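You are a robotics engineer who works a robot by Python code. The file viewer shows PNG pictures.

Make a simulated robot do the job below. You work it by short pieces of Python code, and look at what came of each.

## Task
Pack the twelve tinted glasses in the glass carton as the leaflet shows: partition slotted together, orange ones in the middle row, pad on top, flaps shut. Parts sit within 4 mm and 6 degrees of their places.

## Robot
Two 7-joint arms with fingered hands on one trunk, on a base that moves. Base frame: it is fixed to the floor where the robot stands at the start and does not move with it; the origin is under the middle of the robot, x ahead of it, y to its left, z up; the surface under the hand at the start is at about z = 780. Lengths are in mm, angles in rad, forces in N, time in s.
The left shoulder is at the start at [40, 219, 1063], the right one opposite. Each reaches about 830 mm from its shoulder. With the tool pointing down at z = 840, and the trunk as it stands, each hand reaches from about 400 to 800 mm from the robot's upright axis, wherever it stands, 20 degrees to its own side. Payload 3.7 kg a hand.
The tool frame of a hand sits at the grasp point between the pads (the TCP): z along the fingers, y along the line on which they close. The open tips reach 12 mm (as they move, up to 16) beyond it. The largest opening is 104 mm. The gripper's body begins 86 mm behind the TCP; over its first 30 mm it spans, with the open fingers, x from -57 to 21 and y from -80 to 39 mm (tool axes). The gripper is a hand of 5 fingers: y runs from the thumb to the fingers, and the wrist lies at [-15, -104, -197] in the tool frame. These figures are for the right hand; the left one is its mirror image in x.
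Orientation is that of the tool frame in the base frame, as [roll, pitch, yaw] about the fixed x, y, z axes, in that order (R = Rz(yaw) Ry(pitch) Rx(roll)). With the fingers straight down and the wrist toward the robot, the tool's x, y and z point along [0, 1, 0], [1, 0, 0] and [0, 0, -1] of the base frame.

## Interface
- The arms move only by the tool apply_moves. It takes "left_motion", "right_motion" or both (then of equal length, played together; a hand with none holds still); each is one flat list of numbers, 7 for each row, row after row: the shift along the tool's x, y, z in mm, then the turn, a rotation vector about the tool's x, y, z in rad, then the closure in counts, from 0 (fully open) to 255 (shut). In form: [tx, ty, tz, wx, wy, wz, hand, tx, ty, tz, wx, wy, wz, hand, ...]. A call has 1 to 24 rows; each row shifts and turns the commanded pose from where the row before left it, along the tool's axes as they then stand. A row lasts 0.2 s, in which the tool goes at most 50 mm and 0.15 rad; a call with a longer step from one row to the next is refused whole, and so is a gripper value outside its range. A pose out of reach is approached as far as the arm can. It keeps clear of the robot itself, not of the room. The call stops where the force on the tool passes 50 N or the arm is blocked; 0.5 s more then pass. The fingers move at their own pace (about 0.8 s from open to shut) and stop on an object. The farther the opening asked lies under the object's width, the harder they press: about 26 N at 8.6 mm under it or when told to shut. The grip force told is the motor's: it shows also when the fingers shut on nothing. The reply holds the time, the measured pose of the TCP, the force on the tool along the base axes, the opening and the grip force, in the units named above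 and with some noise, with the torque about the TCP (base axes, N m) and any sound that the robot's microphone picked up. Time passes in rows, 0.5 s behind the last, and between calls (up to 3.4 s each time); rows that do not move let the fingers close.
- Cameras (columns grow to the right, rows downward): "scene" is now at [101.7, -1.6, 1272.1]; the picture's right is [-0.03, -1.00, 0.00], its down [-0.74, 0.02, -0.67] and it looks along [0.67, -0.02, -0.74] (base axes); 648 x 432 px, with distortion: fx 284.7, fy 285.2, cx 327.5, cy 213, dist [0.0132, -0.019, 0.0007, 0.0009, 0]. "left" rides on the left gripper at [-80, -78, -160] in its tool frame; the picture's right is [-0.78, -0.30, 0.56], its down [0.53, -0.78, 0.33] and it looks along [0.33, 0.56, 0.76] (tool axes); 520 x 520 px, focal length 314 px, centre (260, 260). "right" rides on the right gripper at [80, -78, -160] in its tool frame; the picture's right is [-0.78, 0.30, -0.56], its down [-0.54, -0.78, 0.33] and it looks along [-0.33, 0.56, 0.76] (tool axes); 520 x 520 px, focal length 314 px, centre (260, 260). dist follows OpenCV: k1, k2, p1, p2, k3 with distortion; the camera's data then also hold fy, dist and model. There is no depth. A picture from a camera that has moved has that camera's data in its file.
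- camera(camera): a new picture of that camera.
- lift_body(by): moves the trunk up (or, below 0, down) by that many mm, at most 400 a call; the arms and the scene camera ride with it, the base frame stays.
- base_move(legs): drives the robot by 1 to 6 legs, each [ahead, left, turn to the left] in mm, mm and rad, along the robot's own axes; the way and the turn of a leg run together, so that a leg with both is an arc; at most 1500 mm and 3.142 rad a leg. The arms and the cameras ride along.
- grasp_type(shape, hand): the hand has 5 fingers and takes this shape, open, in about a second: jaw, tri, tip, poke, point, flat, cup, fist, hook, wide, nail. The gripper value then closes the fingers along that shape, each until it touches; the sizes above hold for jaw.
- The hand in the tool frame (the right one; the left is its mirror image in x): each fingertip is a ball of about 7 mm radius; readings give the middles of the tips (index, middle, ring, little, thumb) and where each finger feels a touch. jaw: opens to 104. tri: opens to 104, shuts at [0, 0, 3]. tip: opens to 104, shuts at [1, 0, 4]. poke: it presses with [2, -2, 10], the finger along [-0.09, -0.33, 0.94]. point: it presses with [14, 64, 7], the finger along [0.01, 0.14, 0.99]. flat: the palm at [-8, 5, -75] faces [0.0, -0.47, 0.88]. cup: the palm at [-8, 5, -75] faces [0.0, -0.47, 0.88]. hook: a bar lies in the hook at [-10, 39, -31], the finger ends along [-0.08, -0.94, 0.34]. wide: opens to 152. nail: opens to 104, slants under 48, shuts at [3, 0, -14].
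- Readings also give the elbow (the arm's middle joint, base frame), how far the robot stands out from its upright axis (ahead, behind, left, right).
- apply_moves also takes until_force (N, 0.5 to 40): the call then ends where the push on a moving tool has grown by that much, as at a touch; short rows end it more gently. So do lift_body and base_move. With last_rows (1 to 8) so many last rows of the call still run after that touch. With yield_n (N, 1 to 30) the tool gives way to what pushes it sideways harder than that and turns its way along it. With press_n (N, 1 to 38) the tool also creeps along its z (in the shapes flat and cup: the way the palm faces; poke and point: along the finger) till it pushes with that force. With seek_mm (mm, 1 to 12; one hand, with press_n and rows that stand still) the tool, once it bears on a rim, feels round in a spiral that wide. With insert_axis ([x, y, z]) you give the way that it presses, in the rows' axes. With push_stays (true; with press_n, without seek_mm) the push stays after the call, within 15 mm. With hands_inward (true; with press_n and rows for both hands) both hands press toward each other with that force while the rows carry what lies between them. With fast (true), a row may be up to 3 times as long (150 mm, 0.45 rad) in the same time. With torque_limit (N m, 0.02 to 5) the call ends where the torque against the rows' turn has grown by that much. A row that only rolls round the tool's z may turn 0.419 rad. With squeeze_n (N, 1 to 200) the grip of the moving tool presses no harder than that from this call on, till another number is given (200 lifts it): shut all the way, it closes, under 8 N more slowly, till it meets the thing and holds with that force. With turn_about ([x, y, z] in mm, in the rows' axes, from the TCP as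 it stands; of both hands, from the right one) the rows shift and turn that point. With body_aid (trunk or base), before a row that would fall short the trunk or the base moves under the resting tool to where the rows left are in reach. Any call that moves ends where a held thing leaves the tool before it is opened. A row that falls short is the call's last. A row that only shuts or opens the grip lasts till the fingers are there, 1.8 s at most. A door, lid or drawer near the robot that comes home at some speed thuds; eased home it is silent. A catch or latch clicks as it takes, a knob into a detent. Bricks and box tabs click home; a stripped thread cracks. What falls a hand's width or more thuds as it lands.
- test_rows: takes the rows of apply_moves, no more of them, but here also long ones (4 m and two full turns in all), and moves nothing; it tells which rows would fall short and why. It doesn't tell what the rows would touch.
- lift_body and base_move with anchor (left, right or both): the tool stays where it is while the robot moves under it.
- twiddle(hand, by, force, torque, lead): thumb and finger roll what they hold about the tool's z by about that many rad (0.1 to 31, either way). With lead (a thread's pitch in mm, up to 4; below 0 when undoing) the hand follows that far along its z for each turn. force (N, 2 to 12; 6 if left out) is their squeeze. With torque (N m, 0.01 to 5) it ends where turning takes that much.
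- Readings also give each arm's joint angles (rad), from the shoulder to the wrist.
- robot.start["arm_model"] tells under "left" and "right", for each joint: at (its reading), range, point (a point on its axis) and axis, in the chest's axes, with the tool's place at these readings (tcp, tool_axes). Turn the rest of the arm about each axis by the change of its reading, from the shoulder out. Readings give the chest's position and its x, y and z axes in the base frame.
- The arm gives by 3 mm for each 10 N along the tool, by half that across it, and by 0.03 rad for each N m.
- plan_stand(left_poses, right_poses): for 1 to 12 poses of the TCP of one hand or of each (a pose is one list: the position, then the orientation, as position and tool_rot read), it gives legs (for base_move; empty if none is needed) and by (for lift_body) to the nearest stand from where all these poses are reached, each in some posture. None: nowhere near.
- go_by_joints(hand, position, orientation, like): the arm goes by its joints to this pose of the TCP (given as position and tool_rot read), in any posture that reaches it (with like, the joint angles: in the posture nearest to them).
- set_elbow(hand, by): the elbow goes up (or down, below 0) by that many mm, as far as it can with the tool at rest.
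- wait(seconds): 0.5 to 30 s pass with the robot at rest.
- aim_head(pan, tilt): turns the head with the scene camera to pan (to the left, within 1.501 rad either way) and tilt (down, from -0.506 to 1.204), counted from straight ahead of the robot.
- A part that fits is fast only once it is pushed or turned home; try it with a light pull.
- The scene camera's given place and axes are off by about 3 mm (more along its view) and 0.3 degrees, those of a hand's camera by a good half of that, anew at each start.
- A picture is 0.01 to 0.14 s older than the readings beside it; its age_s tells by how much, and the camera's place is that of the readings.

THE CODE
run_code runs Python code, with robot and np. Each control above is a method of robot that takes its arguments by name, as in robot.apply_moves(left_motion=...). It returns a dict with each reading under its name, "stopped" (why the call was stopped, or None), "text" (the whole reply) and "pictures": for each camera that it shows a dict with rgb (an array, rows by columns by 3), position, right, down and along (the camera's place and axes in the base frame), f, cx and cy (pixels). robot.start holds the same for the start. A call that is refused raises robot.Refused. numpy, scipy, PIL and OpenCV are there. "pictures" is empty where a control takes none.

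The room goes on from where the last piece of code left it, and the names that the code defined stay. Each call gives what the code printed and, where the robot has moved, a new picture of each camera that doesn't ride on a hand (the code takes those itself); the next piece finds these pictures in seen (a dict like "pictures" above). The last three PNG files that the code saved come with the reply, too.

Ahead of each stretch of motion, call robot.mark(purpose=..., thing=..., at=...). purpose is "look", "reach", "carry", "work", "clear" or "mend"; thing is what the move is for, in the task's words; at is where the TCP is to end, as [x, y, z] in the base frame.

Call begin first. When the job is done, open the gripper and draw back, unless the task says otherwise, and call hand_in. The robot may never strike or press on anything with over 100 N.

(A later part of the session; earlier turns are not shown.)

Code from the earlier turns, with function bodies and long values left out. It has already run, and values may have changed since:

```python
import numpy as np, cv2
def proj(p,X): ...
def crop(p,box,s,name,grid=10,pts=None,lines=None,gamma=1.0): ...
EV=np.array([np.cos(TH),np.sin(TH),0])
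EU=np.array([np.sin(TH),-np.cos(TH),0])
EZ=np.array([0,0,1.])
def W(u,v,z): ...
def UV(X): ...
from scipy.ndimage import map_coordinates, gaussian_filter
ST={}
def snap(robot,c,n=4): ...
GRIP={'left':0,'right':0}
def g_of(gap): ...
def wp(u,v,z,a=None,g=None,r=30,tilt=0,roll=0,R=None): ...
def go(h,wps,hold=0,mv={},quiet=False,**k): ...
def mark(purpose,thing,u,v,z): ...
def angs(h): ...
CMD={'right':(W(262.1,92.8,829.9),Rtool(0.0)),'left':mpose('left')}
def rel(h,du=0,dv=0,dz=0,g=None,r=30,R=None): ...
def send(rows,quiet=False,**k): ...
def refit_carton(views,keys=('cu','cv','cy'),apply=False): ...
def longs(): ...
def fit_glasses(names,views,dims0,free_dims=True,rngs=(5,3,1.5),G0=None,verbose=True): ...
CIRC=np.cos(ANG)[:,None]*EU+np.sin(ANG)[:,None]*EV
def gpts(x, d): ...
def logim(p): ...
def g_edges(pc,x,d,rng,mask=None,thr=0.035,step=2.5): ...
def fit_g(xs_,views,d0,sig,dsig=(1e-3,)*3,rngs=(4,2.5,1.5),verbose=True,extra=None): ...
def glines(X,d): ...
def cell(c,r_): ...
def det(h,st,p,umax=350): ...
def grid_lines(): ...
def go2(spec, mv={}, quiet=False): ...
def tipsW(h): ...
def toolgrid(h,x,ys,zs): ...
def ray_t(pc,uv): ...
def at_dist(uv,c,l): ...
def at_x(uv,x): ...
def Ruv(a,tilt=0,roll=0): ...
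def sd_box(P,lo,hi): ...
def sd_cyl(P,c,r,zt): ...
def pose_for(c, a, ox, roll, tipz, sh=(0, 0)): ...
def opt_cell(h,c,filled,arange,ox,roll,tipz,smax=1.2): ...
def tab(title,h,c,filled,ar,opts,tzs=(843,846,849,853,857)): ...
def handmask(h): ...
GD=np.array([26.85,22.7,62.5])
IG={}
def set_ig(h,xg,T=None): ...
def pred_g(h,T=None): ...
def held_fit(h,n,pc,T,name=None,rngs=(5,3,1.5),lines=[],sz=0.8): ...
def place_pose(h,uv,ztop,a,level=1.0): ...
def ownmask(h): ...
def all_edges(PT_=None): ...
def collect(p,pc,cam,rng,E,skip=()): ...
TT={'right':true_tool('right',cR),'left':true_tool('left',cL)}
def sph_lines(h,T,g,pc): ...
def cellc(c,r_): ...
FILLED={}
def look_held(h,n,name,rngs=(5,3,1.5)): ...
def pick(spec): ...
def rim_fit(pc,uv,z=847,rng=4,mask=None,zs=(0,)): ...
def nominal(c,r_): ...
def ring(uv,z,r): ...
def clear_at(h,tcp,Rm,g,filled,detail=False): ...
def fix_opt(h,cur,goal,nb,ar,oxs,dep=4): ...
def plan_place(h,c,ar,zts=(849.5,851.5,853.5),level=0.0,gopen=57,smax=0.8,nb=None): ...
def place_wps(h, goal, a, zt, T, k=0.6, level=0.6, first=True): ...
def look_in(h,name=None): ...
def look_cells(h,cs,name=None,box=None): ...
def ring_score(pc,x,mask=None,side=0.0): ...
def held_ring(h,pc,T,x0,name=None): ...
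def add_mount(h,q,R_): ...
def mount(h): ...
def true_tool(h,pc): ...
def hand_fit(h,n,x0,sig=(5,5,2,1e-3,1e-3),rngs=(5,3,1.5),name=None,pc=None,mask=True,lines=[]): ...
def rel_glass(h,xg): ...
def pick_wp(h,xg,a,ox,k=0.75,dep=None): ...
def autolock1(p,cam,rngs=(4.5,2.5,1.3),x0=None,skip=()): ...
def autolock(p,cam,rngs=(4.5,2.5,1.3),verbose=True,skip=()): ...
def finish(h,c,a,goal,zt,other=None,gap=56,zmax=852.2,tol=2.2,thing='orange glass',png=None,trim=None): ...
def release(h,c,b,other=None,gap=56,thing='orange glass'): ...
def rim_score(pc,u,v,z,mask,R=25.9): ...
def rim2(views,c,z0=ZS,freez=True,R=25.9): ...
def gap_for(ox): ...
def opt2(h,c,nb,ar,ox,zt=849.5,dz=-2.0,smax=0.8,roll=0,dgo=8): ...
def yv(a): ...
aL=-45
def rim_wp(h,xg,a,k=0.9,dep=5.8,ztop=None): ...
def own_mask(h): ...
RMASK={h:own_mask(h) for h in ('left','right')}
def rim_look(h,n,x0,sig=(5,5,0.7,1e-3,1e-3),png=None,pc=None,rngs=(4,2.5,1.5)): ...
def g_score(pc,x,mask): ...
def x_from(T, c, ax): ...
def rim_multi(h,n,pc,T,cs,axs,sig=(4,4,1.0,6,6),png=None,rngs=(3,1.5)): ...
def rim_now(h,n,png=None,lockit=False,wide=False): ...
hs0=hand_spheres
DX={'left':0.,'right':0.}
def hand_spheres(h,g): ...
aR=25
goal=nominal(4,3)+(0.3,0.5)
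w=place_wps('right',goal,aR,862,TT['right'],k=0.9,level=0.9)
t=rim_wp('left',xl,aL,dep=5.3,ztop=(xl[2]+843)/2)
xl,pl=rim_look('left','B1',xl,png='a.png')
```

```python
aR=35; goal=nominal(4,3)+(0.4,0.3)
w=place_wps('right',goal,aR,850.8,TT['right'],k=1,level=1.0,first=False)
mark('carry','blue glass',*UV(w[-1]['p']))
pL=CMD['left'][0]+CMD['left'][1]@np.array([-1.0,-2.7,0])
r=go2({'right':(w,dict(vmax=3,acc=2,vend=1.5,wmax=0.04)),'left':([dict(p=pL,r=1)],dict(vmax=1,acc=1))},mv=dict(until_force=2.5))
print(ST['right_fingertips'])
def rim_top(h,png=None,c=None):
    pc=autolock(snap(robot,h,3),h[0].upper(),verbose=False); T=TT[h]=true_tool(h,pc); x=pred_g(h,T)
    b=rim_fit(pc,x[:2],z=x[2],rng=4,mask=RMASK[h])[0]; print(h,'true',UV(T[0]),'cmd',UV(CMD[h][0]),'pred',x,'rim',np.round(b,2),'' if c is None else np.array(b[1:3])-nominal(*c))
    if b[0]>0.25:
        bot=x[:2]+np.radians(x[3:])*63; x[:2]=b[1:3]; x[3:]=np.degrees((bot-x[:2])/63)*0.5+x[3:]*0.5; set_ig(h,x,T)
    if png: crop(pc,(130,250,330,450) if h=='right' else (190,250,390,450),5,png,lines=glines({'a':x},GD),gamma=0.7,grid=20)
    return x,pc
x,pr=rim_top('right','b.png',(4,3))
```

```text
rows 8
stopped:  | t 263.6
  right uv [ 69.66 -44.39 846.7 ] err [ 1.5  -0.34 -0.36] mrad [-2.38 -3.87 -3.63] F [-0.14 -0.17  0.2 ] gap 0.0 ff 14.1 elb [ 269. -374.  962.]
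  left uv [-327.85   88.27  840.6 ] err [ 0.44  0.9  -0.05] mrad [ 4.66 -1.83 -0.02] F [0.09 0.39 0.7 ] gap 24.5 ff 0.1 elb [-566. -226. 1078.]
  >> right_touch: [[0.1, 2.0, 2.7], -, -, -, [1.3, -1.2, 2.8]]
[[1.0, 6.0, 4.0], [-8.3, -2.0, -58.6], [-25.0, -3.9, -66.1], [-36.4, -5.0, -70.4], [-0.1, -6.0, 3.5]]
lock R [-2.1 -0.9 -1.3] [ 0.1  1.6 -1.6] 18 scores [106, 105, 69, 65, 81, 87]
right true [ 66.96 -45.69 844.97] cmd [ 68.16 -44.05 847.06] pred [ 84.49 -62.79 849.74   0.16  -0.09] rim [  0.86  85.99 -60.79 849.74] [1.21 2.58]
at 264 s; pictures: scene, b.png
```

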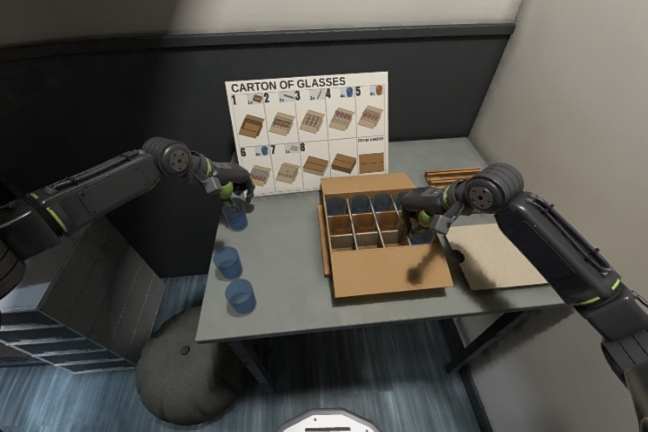

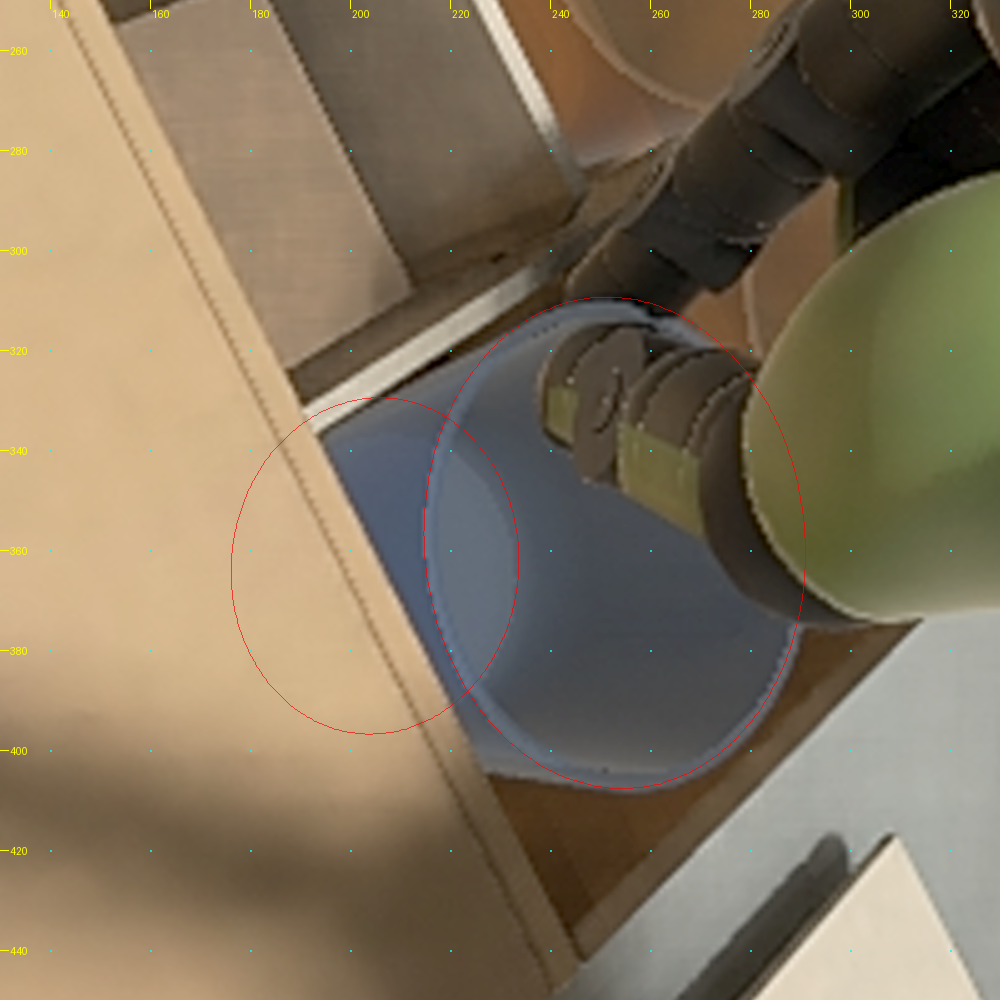

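```python
d=CMD['right'][1].T@(-0.6*EU-1.7*EV)
mark('clear','blue glass',*UV(CMD['right'][0]))
r=send({'right':[*map(float,d),0,0,0,255., 0,0,0,0,0,0,255., 0,0,0,0,0,0,g_of(11)],'left':[0,0,0,0,0,0,float(GRIP['left'])]*2+[0,0,0,0,0,0,255.]},squeeze_n=8)
print(ST['right_fingertips'],ST['left_fingertips'])
pr=autolock(snap(robot,'right',3),'R',verbose=False); TT['right']=true_tool('right',pr)
for z in (848.6,849.6):
    b=rim_fit(pr,nominal(4,3),z=z,mask=RMASK['right'])[0]; print(np.round(b,2),np.array(b[1:3])-nominal(4,3))
crop(pr,(130,250,330,450),5,'b.png',lines=[ring(b[1:3],849.6,26.85)],gamma=0.7,grid=20)
IG['left']=(np.array([0,-25.5,-2.6]),np.array([0,0,1.]))
x,pl=rim_now('left','B1','a.png',wide=True)
```

```text
stopped:  | t 265.6
  right uv [ 70.08 -45.21 846.9 ] err [ 2.52  0.54 -0.16] mrad [-2.13 -2.48 -5.59] F [ 0.11 -1.67  0.  ] gap 11.8 ff 0.2 elb [ 266. -373.  965.]
  left uv [-327.87   88.18  840.7 ] err [0.41 0.81 0.05] mrad [ 4.66 -1.83 -0.02] F [ 0.3  -0.48 -0.1 ] gap 0.0 ff 7.9 elb [-567. -227. 1080.]
  >> left_mean force: [-0.03, 0.14, 0.1] | left_touch: [[-1.3, 2.8, 3.2], -, -, -, [0.2, 1.0, 3.8]] | right_mean force: [0.15, 0.08, 0.03] | right_touch: [[-0.8, 14.8, 12.3], -, -, -, -]
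[[1.0, 13.6, 4.0], [-9.4, -2.9, -47.9], [-24.5, -6.0, -56.3], [-35.5, -7.9, -61.5], [1.1, -14.6, 3.1]] [[-2.0, 8.0, 4.8], [8.6, -3.5, -47.8], [25.1, -7.1, -58.0], [36.3, -7.7, -62.6], [-0.2, -4.9, 2.4]]
lock R [-1.7 -0.3 -1.2] [ 1.3  0.7 -0.8] 16 scores [103, 103, 73, 72, 72, 78]
[  0.78  85.03 -64.12 848.6 ] [ 0.25 -0.75]
[  0.76  84.53 -64.37 849.6 ] [-0.25 -1.  ]
left B1 scores [31, 27, 26, 21, 21, 21] top [-344.24   68.5   842.86] tilt [0.51 7.12] bottom [-343.67   76.33] in tool [ -2.69 -25.14  -2.71] [4.53 5.15]
at 266 s; pictures: scene, b.png, a.png
```

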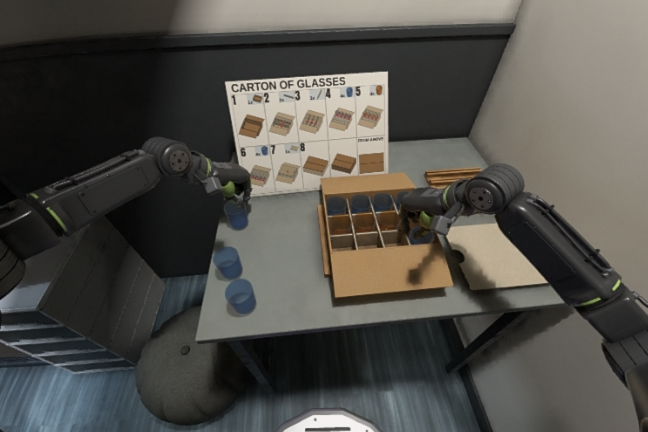

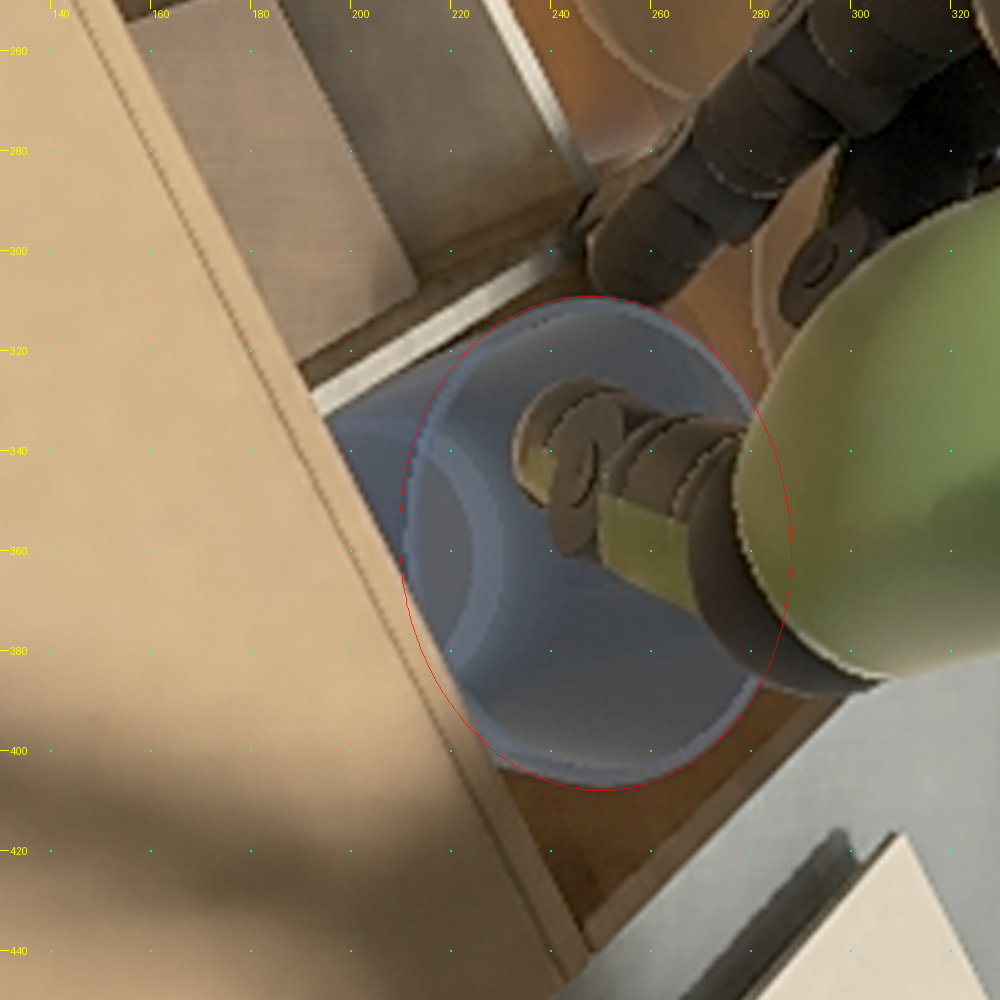

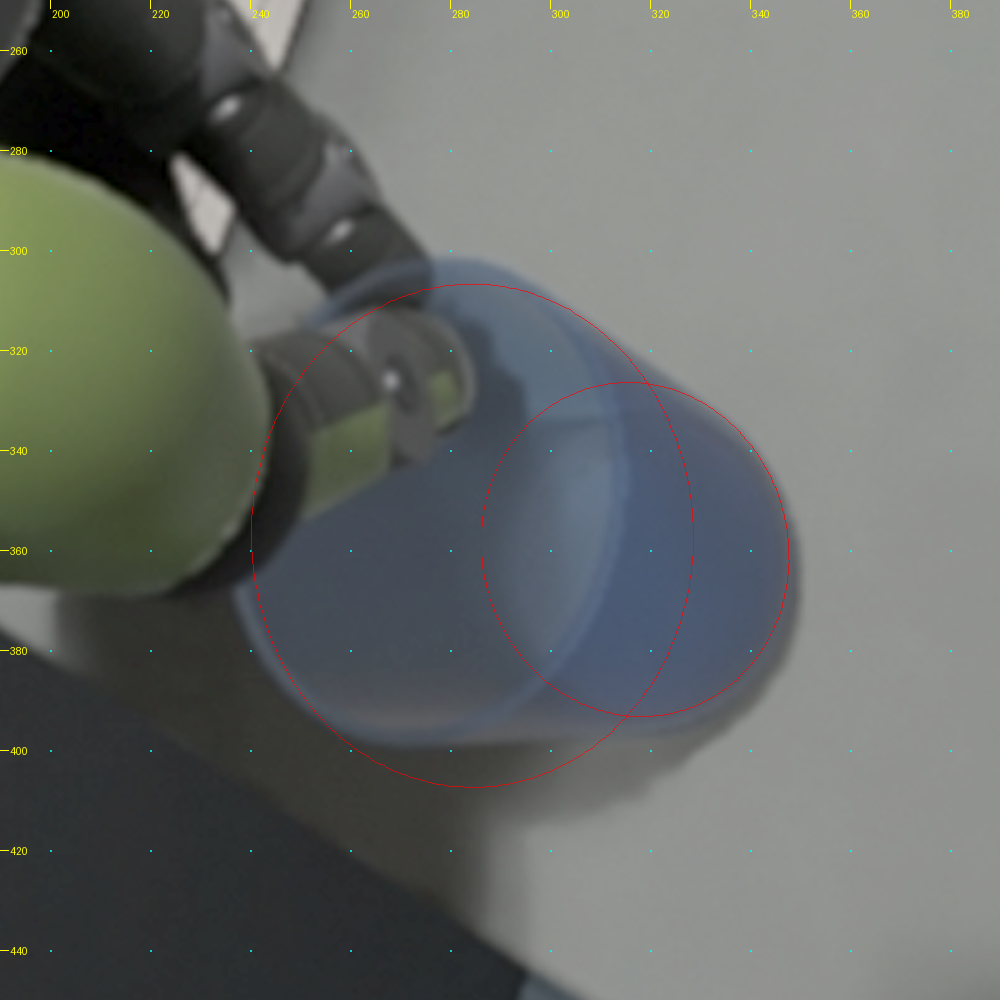

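```python
FILLED[(4,3)]=nominal(4,3)+(0,-0.9)
x=rim_multi('left','B1',pl,TT['left'],[(a,b,-3) for a in (2,5,8) for b in (-21,-24)],[(0,0),(0,-4),(-4,0),(-4,-4)],sig=(4,4,1.5,6,6),png='a.png')
```

```text
left B1 scores [49, 45, 40, 38, 26, 25] top [-342.55   74.2   844.71] tilt [-1.76 -0.62] bottom [-344.48   73.52] in tool [  0.15 -19.91  -4.53] [ 0.69 -1.9 ]
at 266 s; pictures: a.png
```

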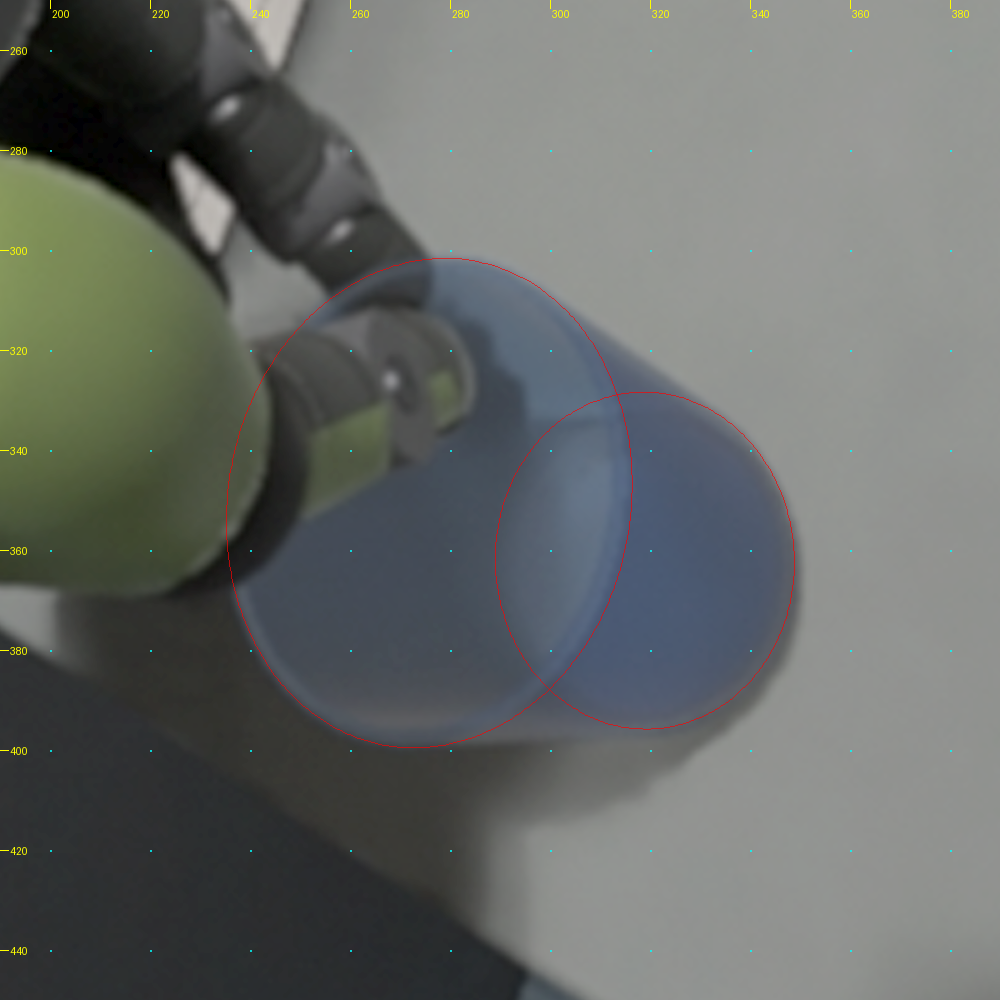

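```python
cr=UV(CMD['right'][0])
mark('clear','blue glass',165,-45,905)
r=go2({'right':([rel('right',dz=26,r=6),wp(cr[0]+30,cr[1],895,r=20),wp(165,-45,905,a=33)],dict(vmax=24,wmax=0.06,acc=7)),'left':([rel('left',dz=6)],dict(vmax=4,acc=3))})
print(ST['left_fingertips'])
x,pl=rim_now('left','B1','a.png',wide=True)
o,pr=look_cells('right',[(4,3),(4,2),(3,2)],'b.png',box=(40,120,280,360))
```

```text
rows 9
stopped:  | t 268.4
  right uv [164.64 -46.73 905.8 ] err [-0.36 -1.73  0.8 ] mrad [ 1.4  -5.06  3.62] F [ 0.84  0.52 -0.2 ] gap 11.8 ff 0.0 elb [ 308. -395. 1004.]
  left uv [-328.55   87.93  845.9 ] err [-0.26  0.56 -0.75] mrad [ 3.96  0.28 -3.02] F [ 0.51  0.39 -1.  ] gap 0.0 ff 7.9 elb [-567. -227. 1085.]
  >> left_touch: [[-0.9, 2.5, 3.7], -, -, -, [-1.0, -0.2, 2.3]]
[[-2.3, 6.9, 3.9], [8.9, -1.6, -58.2], [24.8, -5.7, -64.7], [36.7, -5.2, -70.1], [-0.2, -4.9, 2.4]]
left B1 scores [47, 47, 46, 40, 40, 38] top [-343.81   74.19  848.84] tilt [3.42 4.03] bottom [-340.05   78.61] in tool [  1.71 -21.03  -3.09] [0.29 4.98]
lock R [-3.4  0.7 -1.7] [ 1.   2.3 -0.6] 17 scores [86, 127, 116, 72, 87, 107]
right true [162.59 -47.92 904.31] cmd [165. -45. 905.]
(4, 3) score 0.271 at [ 88.03 -66.52] off [ 3.25 -3.15]
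(4, 2) score 0.389 at [84.47 -5.92] off [-0.2  -1.75]
(3, 2) score 0.41 at [24.97 -6.69] off [-0.4 -2.4]
at 268 s; pictures: scene, a.png, b.png
```

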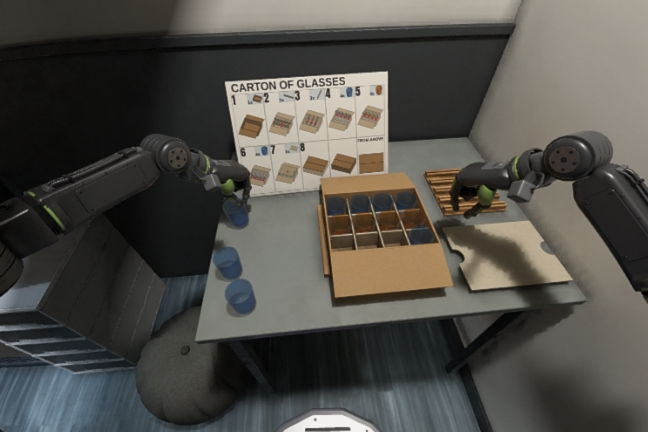

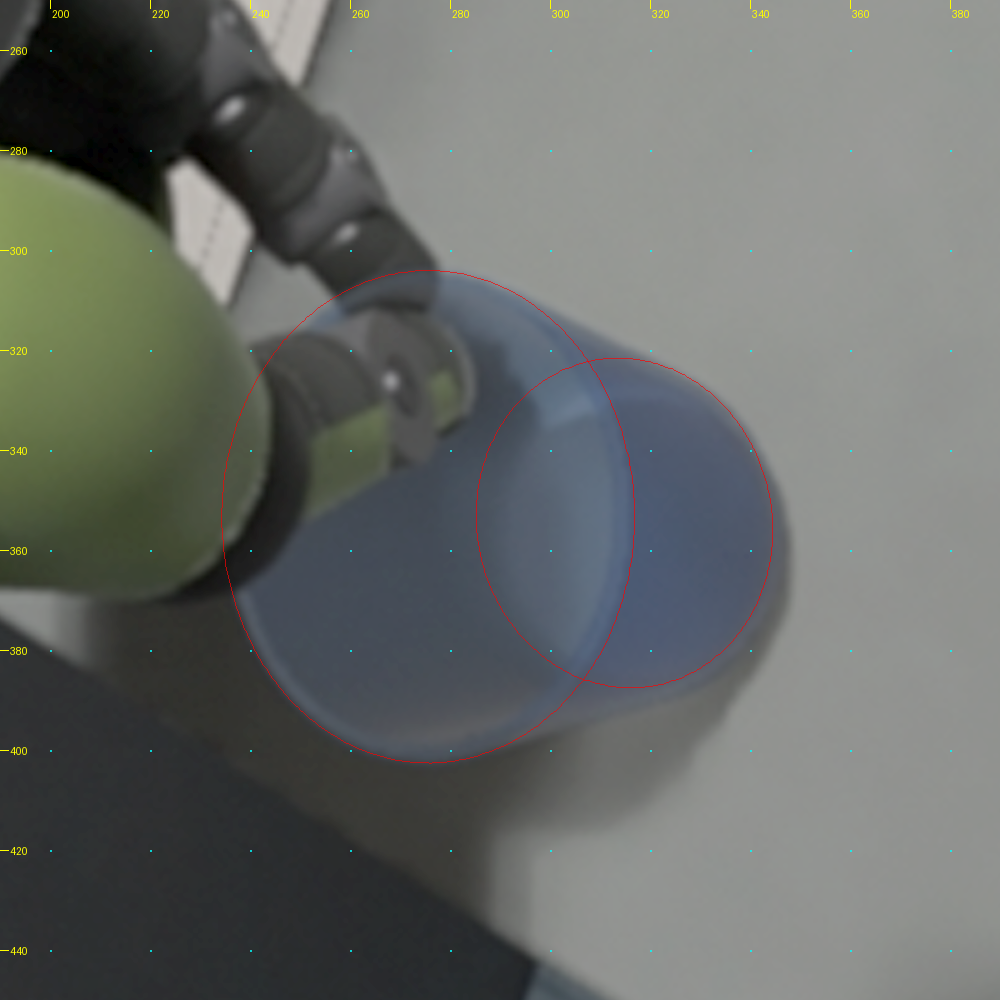

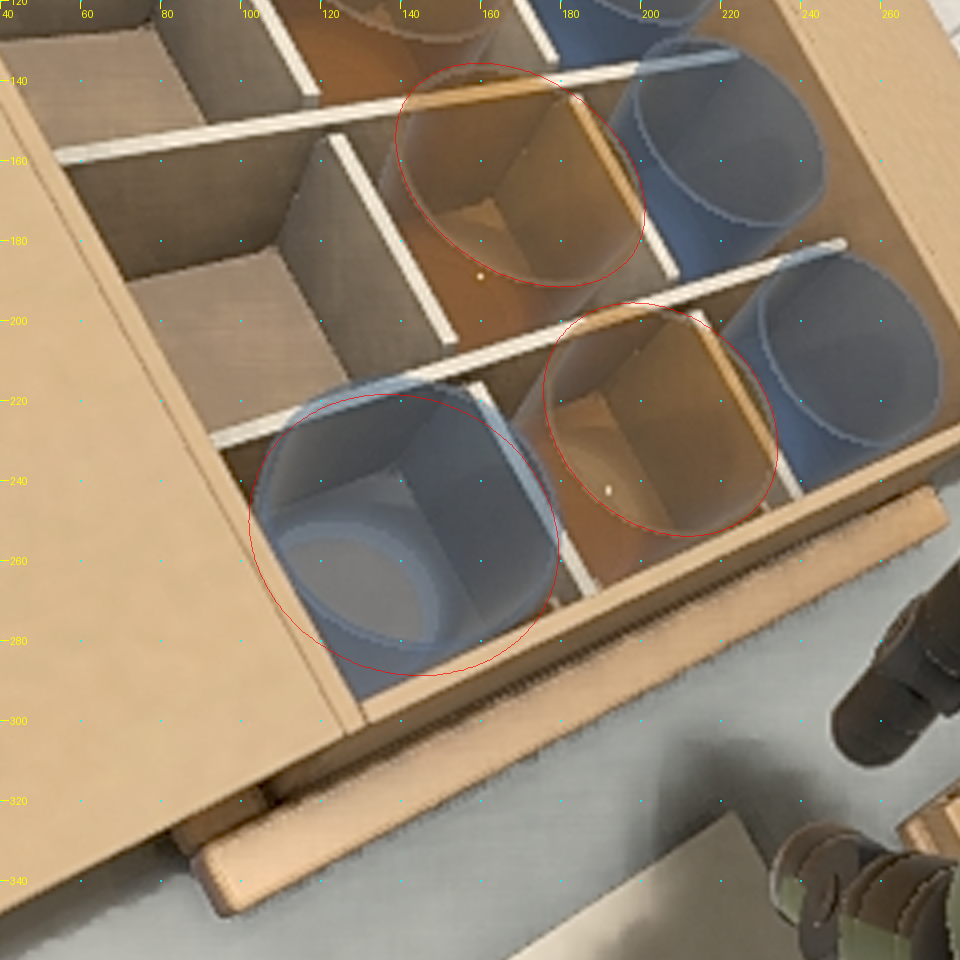

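```python
DX['left']=-0.8
IG['left']=(IG['left'][0]+np.array([0,-1.5,0]),IG['left'][1])
o=plan_place('left',(1,3),range(-64,-28,3),zts=(849.5,851),level=1.0,gopen=12,smax=0.5)
IG['left']=(IG['left'][0]+np.array([0,1.5,0]),IG['left'][1])
aL=o[851][1]
p1,R1=place_pose('left',nominal(1,3)+(1.5,3.5),927,aL,0.9)
mark('carry','blue glass',*UV(p1))
r=go('left',[rel('left',dz=84,r=30),dict(p=p1+8*EZ-45*EU+22*EV,r=25),dict(p=p1,R=R1)],mv=dict(squeeze_n=11),vmax=28,wmax=0.08,acc=6)
print(ST['left_fingertips'])
x,pl=rim_now('left','B1','a.png',lockit=True,wide=True)
```

```text
left (1, 3) 849.5 0.4 -40 (-0.5, -0.5) {'wall': [39.8, 18.8], 'part': [2.3, 11.7], 'nb': [1.1, 15.4]} {'wall': [44.4, 15.7], 'part': [-0.6, 15.5], 'nb': [-0.9, 19.5]}
left (1, 3) 851 1.7 -40 (-0.5, -0.5) {'wall': [39.8, 19.6], 'part': [3.5, 12.4], 'nb': [2.2, 15.4]} {'wall': [44.4, 16.2], 'part': [0.5, 16.1], 'nb': [0.4, 19.5]}
stopped:  | t 272.5
  left uv [-76.57 -43.94 921.9 ] err [ 0.4   1.52 -0.39] mrad [ 3.45  3.08 -1.46] F [ 0.32 -0.39 -0.5 ] gap 0.0 ff 11.5 elb [-433. -165. 1124.]
  >> left_touch: [[-0.9, 2.8, 4.6], -, -, -, [-1.2, 0.9, 2.6]]
[[-2.1, 7.3, 4.0], [8.9, -1.6, -58.2], [24.8, -5.7, -64.7], [36.7, -5.2, -70.1], [-0.2, -4.9, 2.4]]
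lock L [ 2.   1.3 -2.8] [-3.5 -2.6  1.1] 19 scores [110, 110, 92, 106, 72, 110]
left true [-78.7  -46.89 922.44] cmd [-76.97 -45.45 922.29]
left B1 scores [50, 50, 49, 46, 45, 44] top [-92.49 -61.98 926.54] tilt [-1.29 -1.15] bottom [-93.91 -63.24] in tool [  0.91 -20.69  -2.45] [0.08 2.89]
at 273 s; pictures: scene, a.png
```

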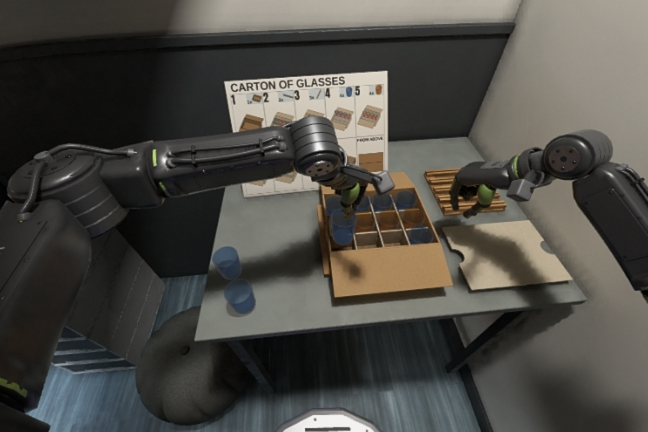

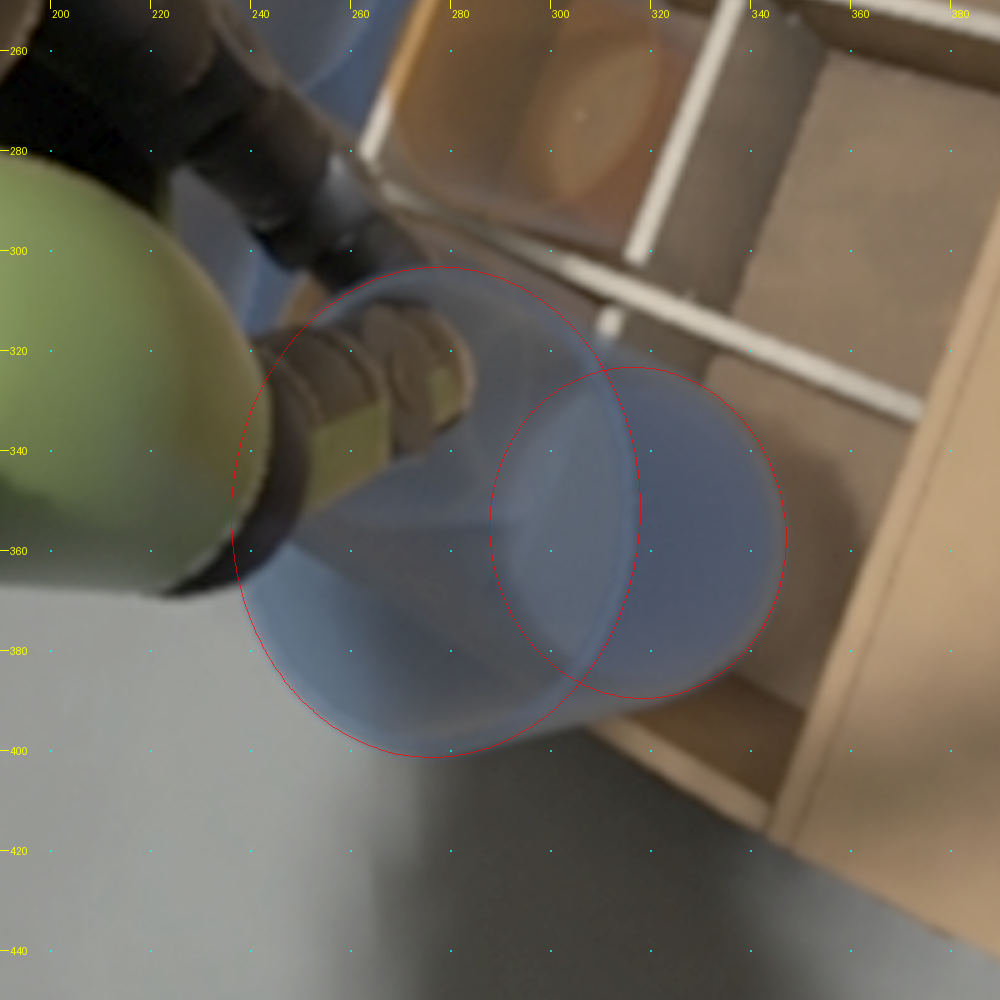

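```python
pr=autolock(snap(robot,'right',3),'R',verbose=False)
X,_=fit_g({'B1':x},[(pl,['B1'],RMASK['left']),(pr,['B1'],None)],GD,[4,4,3,6,6],rngs=(4,2.5,1.5)); x2=X['B1']; print(x2,x2[:2]+np.radians(x2[3:])*63, TT['left'][1].T@(W(*x2[:3])-TT['left'][0]))
q=proj(pr,[W(*x2[:3])])[0]; print(q)
crop(pr,(max(0,int(q[0])-70),max(0,int(q[1])-50),int(q[0])+70,int(q[1])+130),5,'b.png',lines=glines({'a':x2},GD),gamma=0.7,grid=20)
```

```text
lock R [-4.   0.8 -1.4] [ 1.7  4.2 -0.9] 17 scores [81, 122, 70, 70, 82, 103]
 B1:0.1/0.3(71) B1:0.1/0.2(35)
[-92.62 -61.87 925.66  -1.4   -1.21] [-94.16 -63.2 ] [  1.07 -20.61  -1.58]
[ 32.27 -83.61]
at 273 s; pictures: b.png
```

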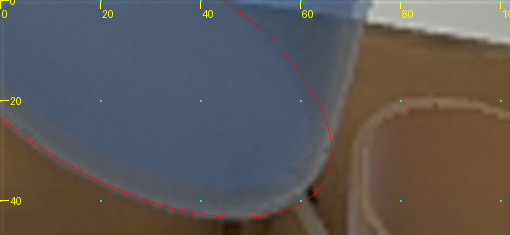

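```python
set_ig('left',x2,TT['left'])
o=plan_place('left',(1,3),range(-55,-30,3),zts=(850,),level=1.0,gopen=12,smax=0.5)
aL=o[850][1]; goal=nominal(1,3)+(0.2,0.7)
w=place_wps('left',goal,aL,860,TT['left'],k=0.9,level=1.0)
mark('carry','blue glass',*UV(w[-1]['p']))
r=go('left',w,mv=dict(until_force=2.5),vmax=5,acc=3,vend=3,wmax=0.04)
print(ST['left_fingertips'])
x,pl=rim_top('left','a.png',(1,3))
```

```text
left (1, 3) 850 4.2 -40 (-0.5, -0.5) {'wall': [39.1, 18.5], 'part': [5.8, 14.2], 'nb': [5.4, 15.9]} {'wall': [43.2, 15.1], 'part': [2.9, 17.8], 'nb': [3.7, 20.2]}
stopped:  | t 275.8
  left uv [-76.8  -45.32 855.8 ] err [ 0.55  1.38 -1.5 ] mrad [ 3.2   3.85 -0.11] F [ 0.24  0.56 -1.  ] gap 0.0 ff 10.7 elb [-439. -169. 1088.]
  >> left_touch: [[-1.3, 3.0, 4.0], -, -, -, [-1.0, 0.0, 3.0]]
[[-1.3, 7.2, 4.2], [8.9, -1.6, -58.2], [24.8, -5.7, -64.7], [36.7, -5.2, -70.1], [-0.2, -4.9, 2.4]]
lock L [ 0.6  1.2 -2. ] [-1.3 -1.8  0.4] 16 scores [93, 93, 85, 85, 66, 70]
left true [-80.37 -48.88 856.75] cmd [-77.36 -46.7  857.3 ] pred [-94.39 -63.91 859.27   0.17   0.01] rim [  0.73 -94.39 -63.66 859.27] [-1.27  0.06]
at 276 s; pictures: scene, a.png
```

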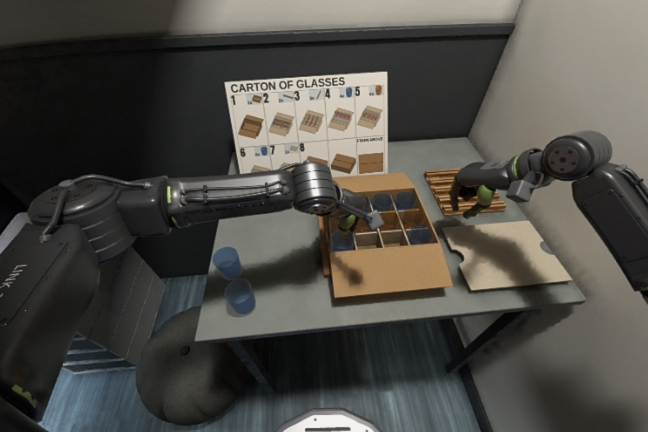

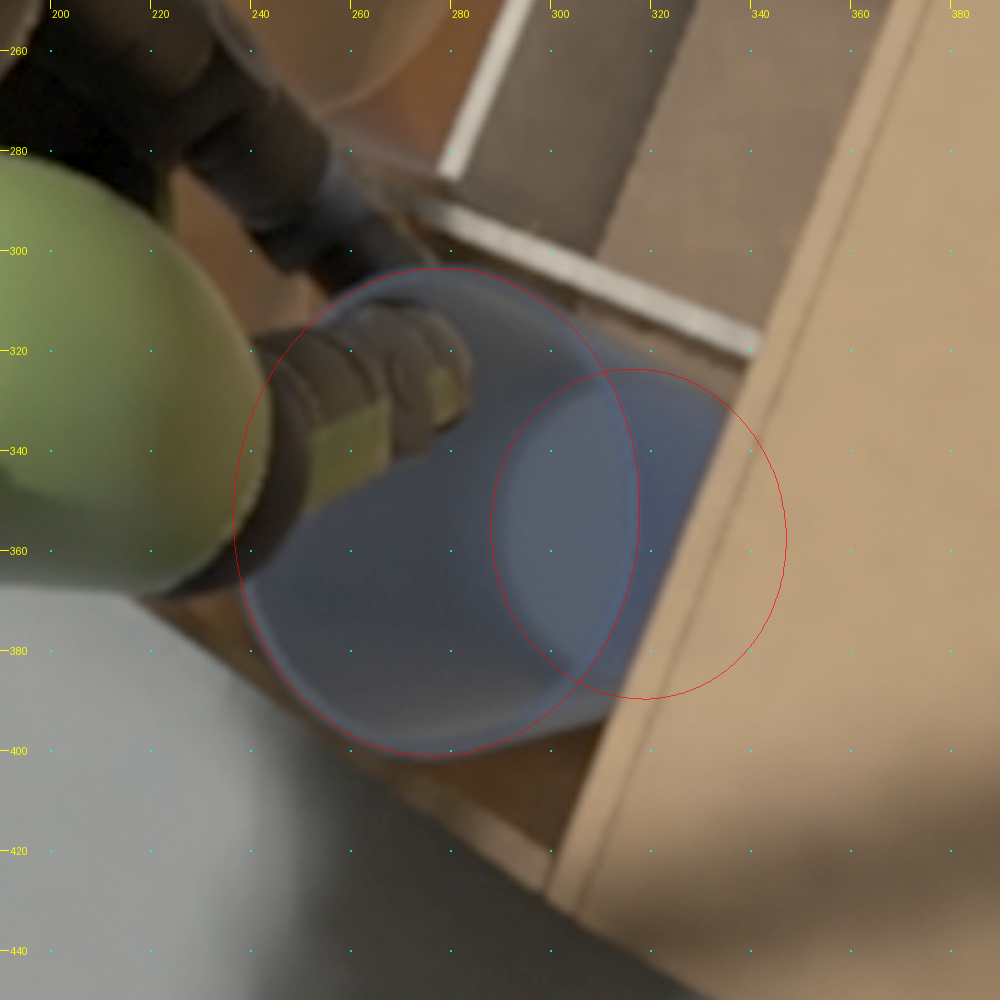

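```python
def rim_finish(h,c,a,goal,zt=849.3,png='a.png',tol=2.3):
    w=place_wps(h,goal,a,zt,TT[h],k=1,level=1.0,first=False)
    mark('carry','blue glass',*UV(w[-1]['p']))
    r=go(h,w,mv=dict(until_force=2),vmax=3,acc=2,vend=1.5,wmax=0.04)
    x,pc=rim_top(h,png,c); b=x[:2]+np.radians(x[3:])*63
    ok=np.hypot(*(b-nominal(*c)))<tol and x[2]<851.5; print('bottom off',b-nominal(*c),ok)
    if ok: rim_release(h,c,png)
    return ok
def rim_release(h,c,png):
    mark('clear','blue glass',*UV(CMD[h][0]))
    r=send({h:[0,0,0,0,0,0,g_of(12)]})
    pc=autolock(snap(robot,h,3),h[0].upper(),verbose=False); TT[h]=true_tool(h,pc)
    b=rim_fit(pc,nominal(*c),z=849,rng=3,mask=RMASK[h])[0]; print(np.round(b,2),np.array(b[1:3])-nominal(*c)); FILLED[c]=np.array(b[1:3])
    crop(pc,(130,250,330,450) if h=='right' else (190,250,390,450),5,png,lines=[ring(b[1:3],849,26.85)],gamma=0.7,grid=20)
rim_finish('left',(1,3),aL,nominal(1,3)+(0.1,0.5))
```

```text
stopped:  | t 277.0
  left uv [-74.97 -46.69 847.  ] err [ 1.02 -0.43 -0.31] mrad [1.42 0.88 0.3 ] F [ 0.4  -0.92 -0.6 ] gap 0.0 ff 11.0 elb [-438. -175. 1082.]
  >> left_touch: [[-1.0, 3.9, 4.1], -, -, -, [-1.3, -0.2, 3.2]]
lock L [ 0.2  2.8 -2.7] [-1.1 -2.   0.3] 17 scores [95, 87, 88, 81, 62, 70]
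left true [-78.22 -49.78 847.14] cmd [-75.99 -46.26 847.31] pred [-92.22 -64.56 849.67   0.13  -0.07] rim [  0.5  -92.97 -65.06 849.67] [ 0.15 -1.34]
bottom off [ 0.66 -1.17] True
stopped:  | t 278.3
  left uv [-75.17 -46.64 847.3 ] err [ 0.83 -0.38 -0.01] mrad [1.42 0.88 0.3 ] F [-0.17 -0.27 -1.  ] gap 12.2 ff 0.1 elb [-438. -175. 1082.]
  >> left_mean force: [-0.02, 0.13, -0.14] | right_mean force: [0.12, 0.4, -0.07]
lock L [ 0.2  2.8 -2.6] [-0.9 -2.   0.3] 16 scores [95, 94, 89, 82, 62, 71]
[  0.46 -89.37 -65.72 849.  ] [ 3.75 -2.  ]
at 278 s; pictures: scene, a.png
```

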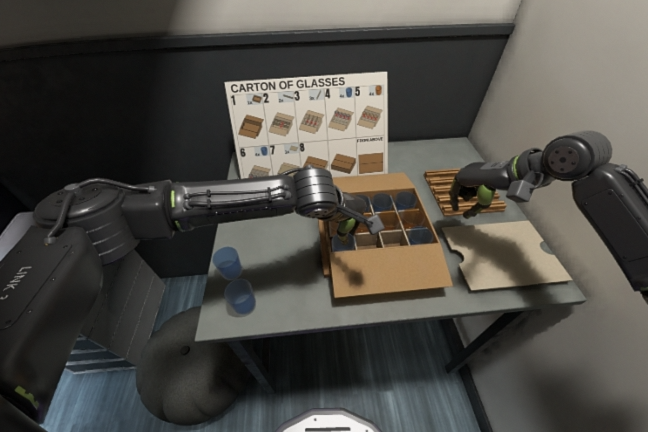

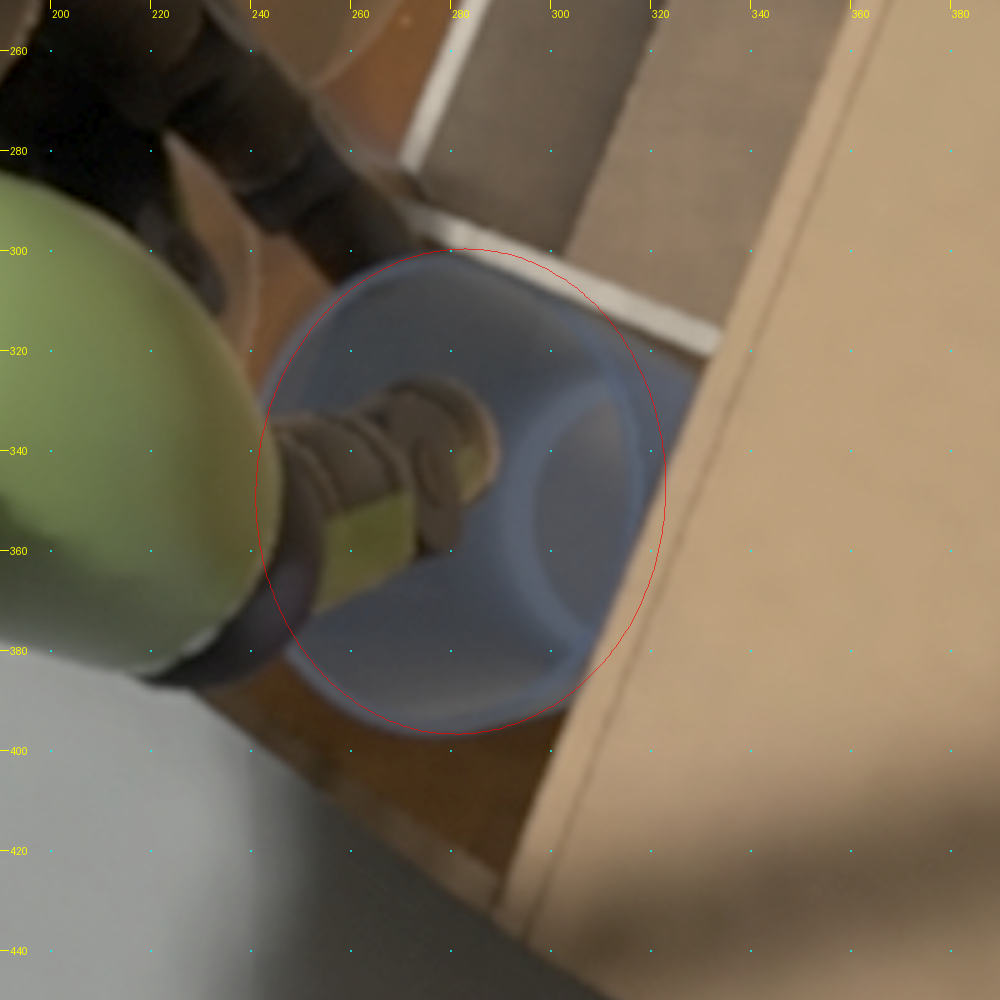

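```python
def rs2(pc,u,v,z,mask,R=25.9):
    LG=logim(pc); c=W(u,v,z); q0=proj(pc,c+R*CIRC); q1=proj(pc,c+(R+2.3)*CIRC); q2=proj(pc,c+(R-2.4)*CIRC)
    ok=(q1.min(1)>1)&(q1[:,0]<LG[0].shape[1]-2)&(q1[:,1]<LG[0].shape[0]-2)
    if mask is not None: ok[ok]=mask[q0[ok,1].astype(int),q0[ok,0].astype(int)]==0
    if ok.sum()<10: return 0
    f=lambda q: np.array([map_coordinates(C,[q[ok,1],q[ok,0]],order=1) for C in LG])
    a,b,c_=f(q0),f(q1),f(q2); blue=(a[2]-a[0])
    d=np.minimum(a-b,a-c_).mean(0)
    return np.sum(np.tanh(np.clip(d,0,None)/0.08)*(a.mean(0)<np.log(175) if a.max()>2 else 1))/len(CIRC)
def rim3(views,c,z=849,rng=4.5,s=None):
    n=nominal(*c); s=n if s is None else s
    f=lambda u,v: sum(rs2(p_,u,v,z,m_) for p_,m_ in views)
    b=max((f(s[0]+du,s[1]+dv),du,dv) for du in np.arange(-rng,rng+.1,.75) for dv in np.arange(-rng,rng+.1,.75))
    b=max((f(s[0]+b[1]+du,s[1]+b[2]+dv),b[1]+du,b[2]+dv) for du in np.arange(-.75,.8,.25) for dv in np.arange(-.75,.8,.25))
    return np.r_[s+np.array(b[1:])-n,b[0]]
pl=autolock(snap(robot,'left',5),'L',verbose=False); pr=autolock(snap(robot,'right',5),'R',verbose=False)
for c in [(1,3),(4,3),(1,2),(2,2),(3,2),(4,2)]:
    print(c,rim3([(pl,RMASK['left'])],c),rim3([(pr,RMASK['right'])],c))
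o=rim3([(pl,RMASK['left'])],(1,3))
crop(pl,(190,250,390,450),5,'a.png',lines=[ring(nominal(1,3)+o[:2],849,26.85)],gamma=0.7,grid=20)
crop(pr,(0,0,280,330),3.4,'b.png',lines=[ring(nominal(c,3),849,26.85) for c in (1,4)],gamma=0.7,grid=20)
```

```text
lock L [ 0.2  2.8 -2.6] [-1.1 -2.   0.3] 16 scores [95, 94, 89, 83, 62, 72]
lock R [-3.6  0.6 -1.7] [ 0.8  3.1 -0.8] 17 scores [75, 114, 69, 69, 75, 93]
(1, 3) [ 5.25 -2.25  0.29] [2.75 0.   0.53]
(4, 3) [-0.25 -0.5   0.57] [ 4.25 -2.5   0.35]
(1, 2) [5.25 5.25 0.  ] [ 2.5  -1.5   0.36]
(2, 2) [ 1.25 -2.    0.33] [ 0.25 -2.    0.56]
(3, 2) [ 0.5  -3.    0.41] [-0.25 -3.    0.45]
(4, 2) [ 0.25 -2.25  0.65] [ 0.   -2.    0.34]
at 278 s; pictures: a.png, b.png
```

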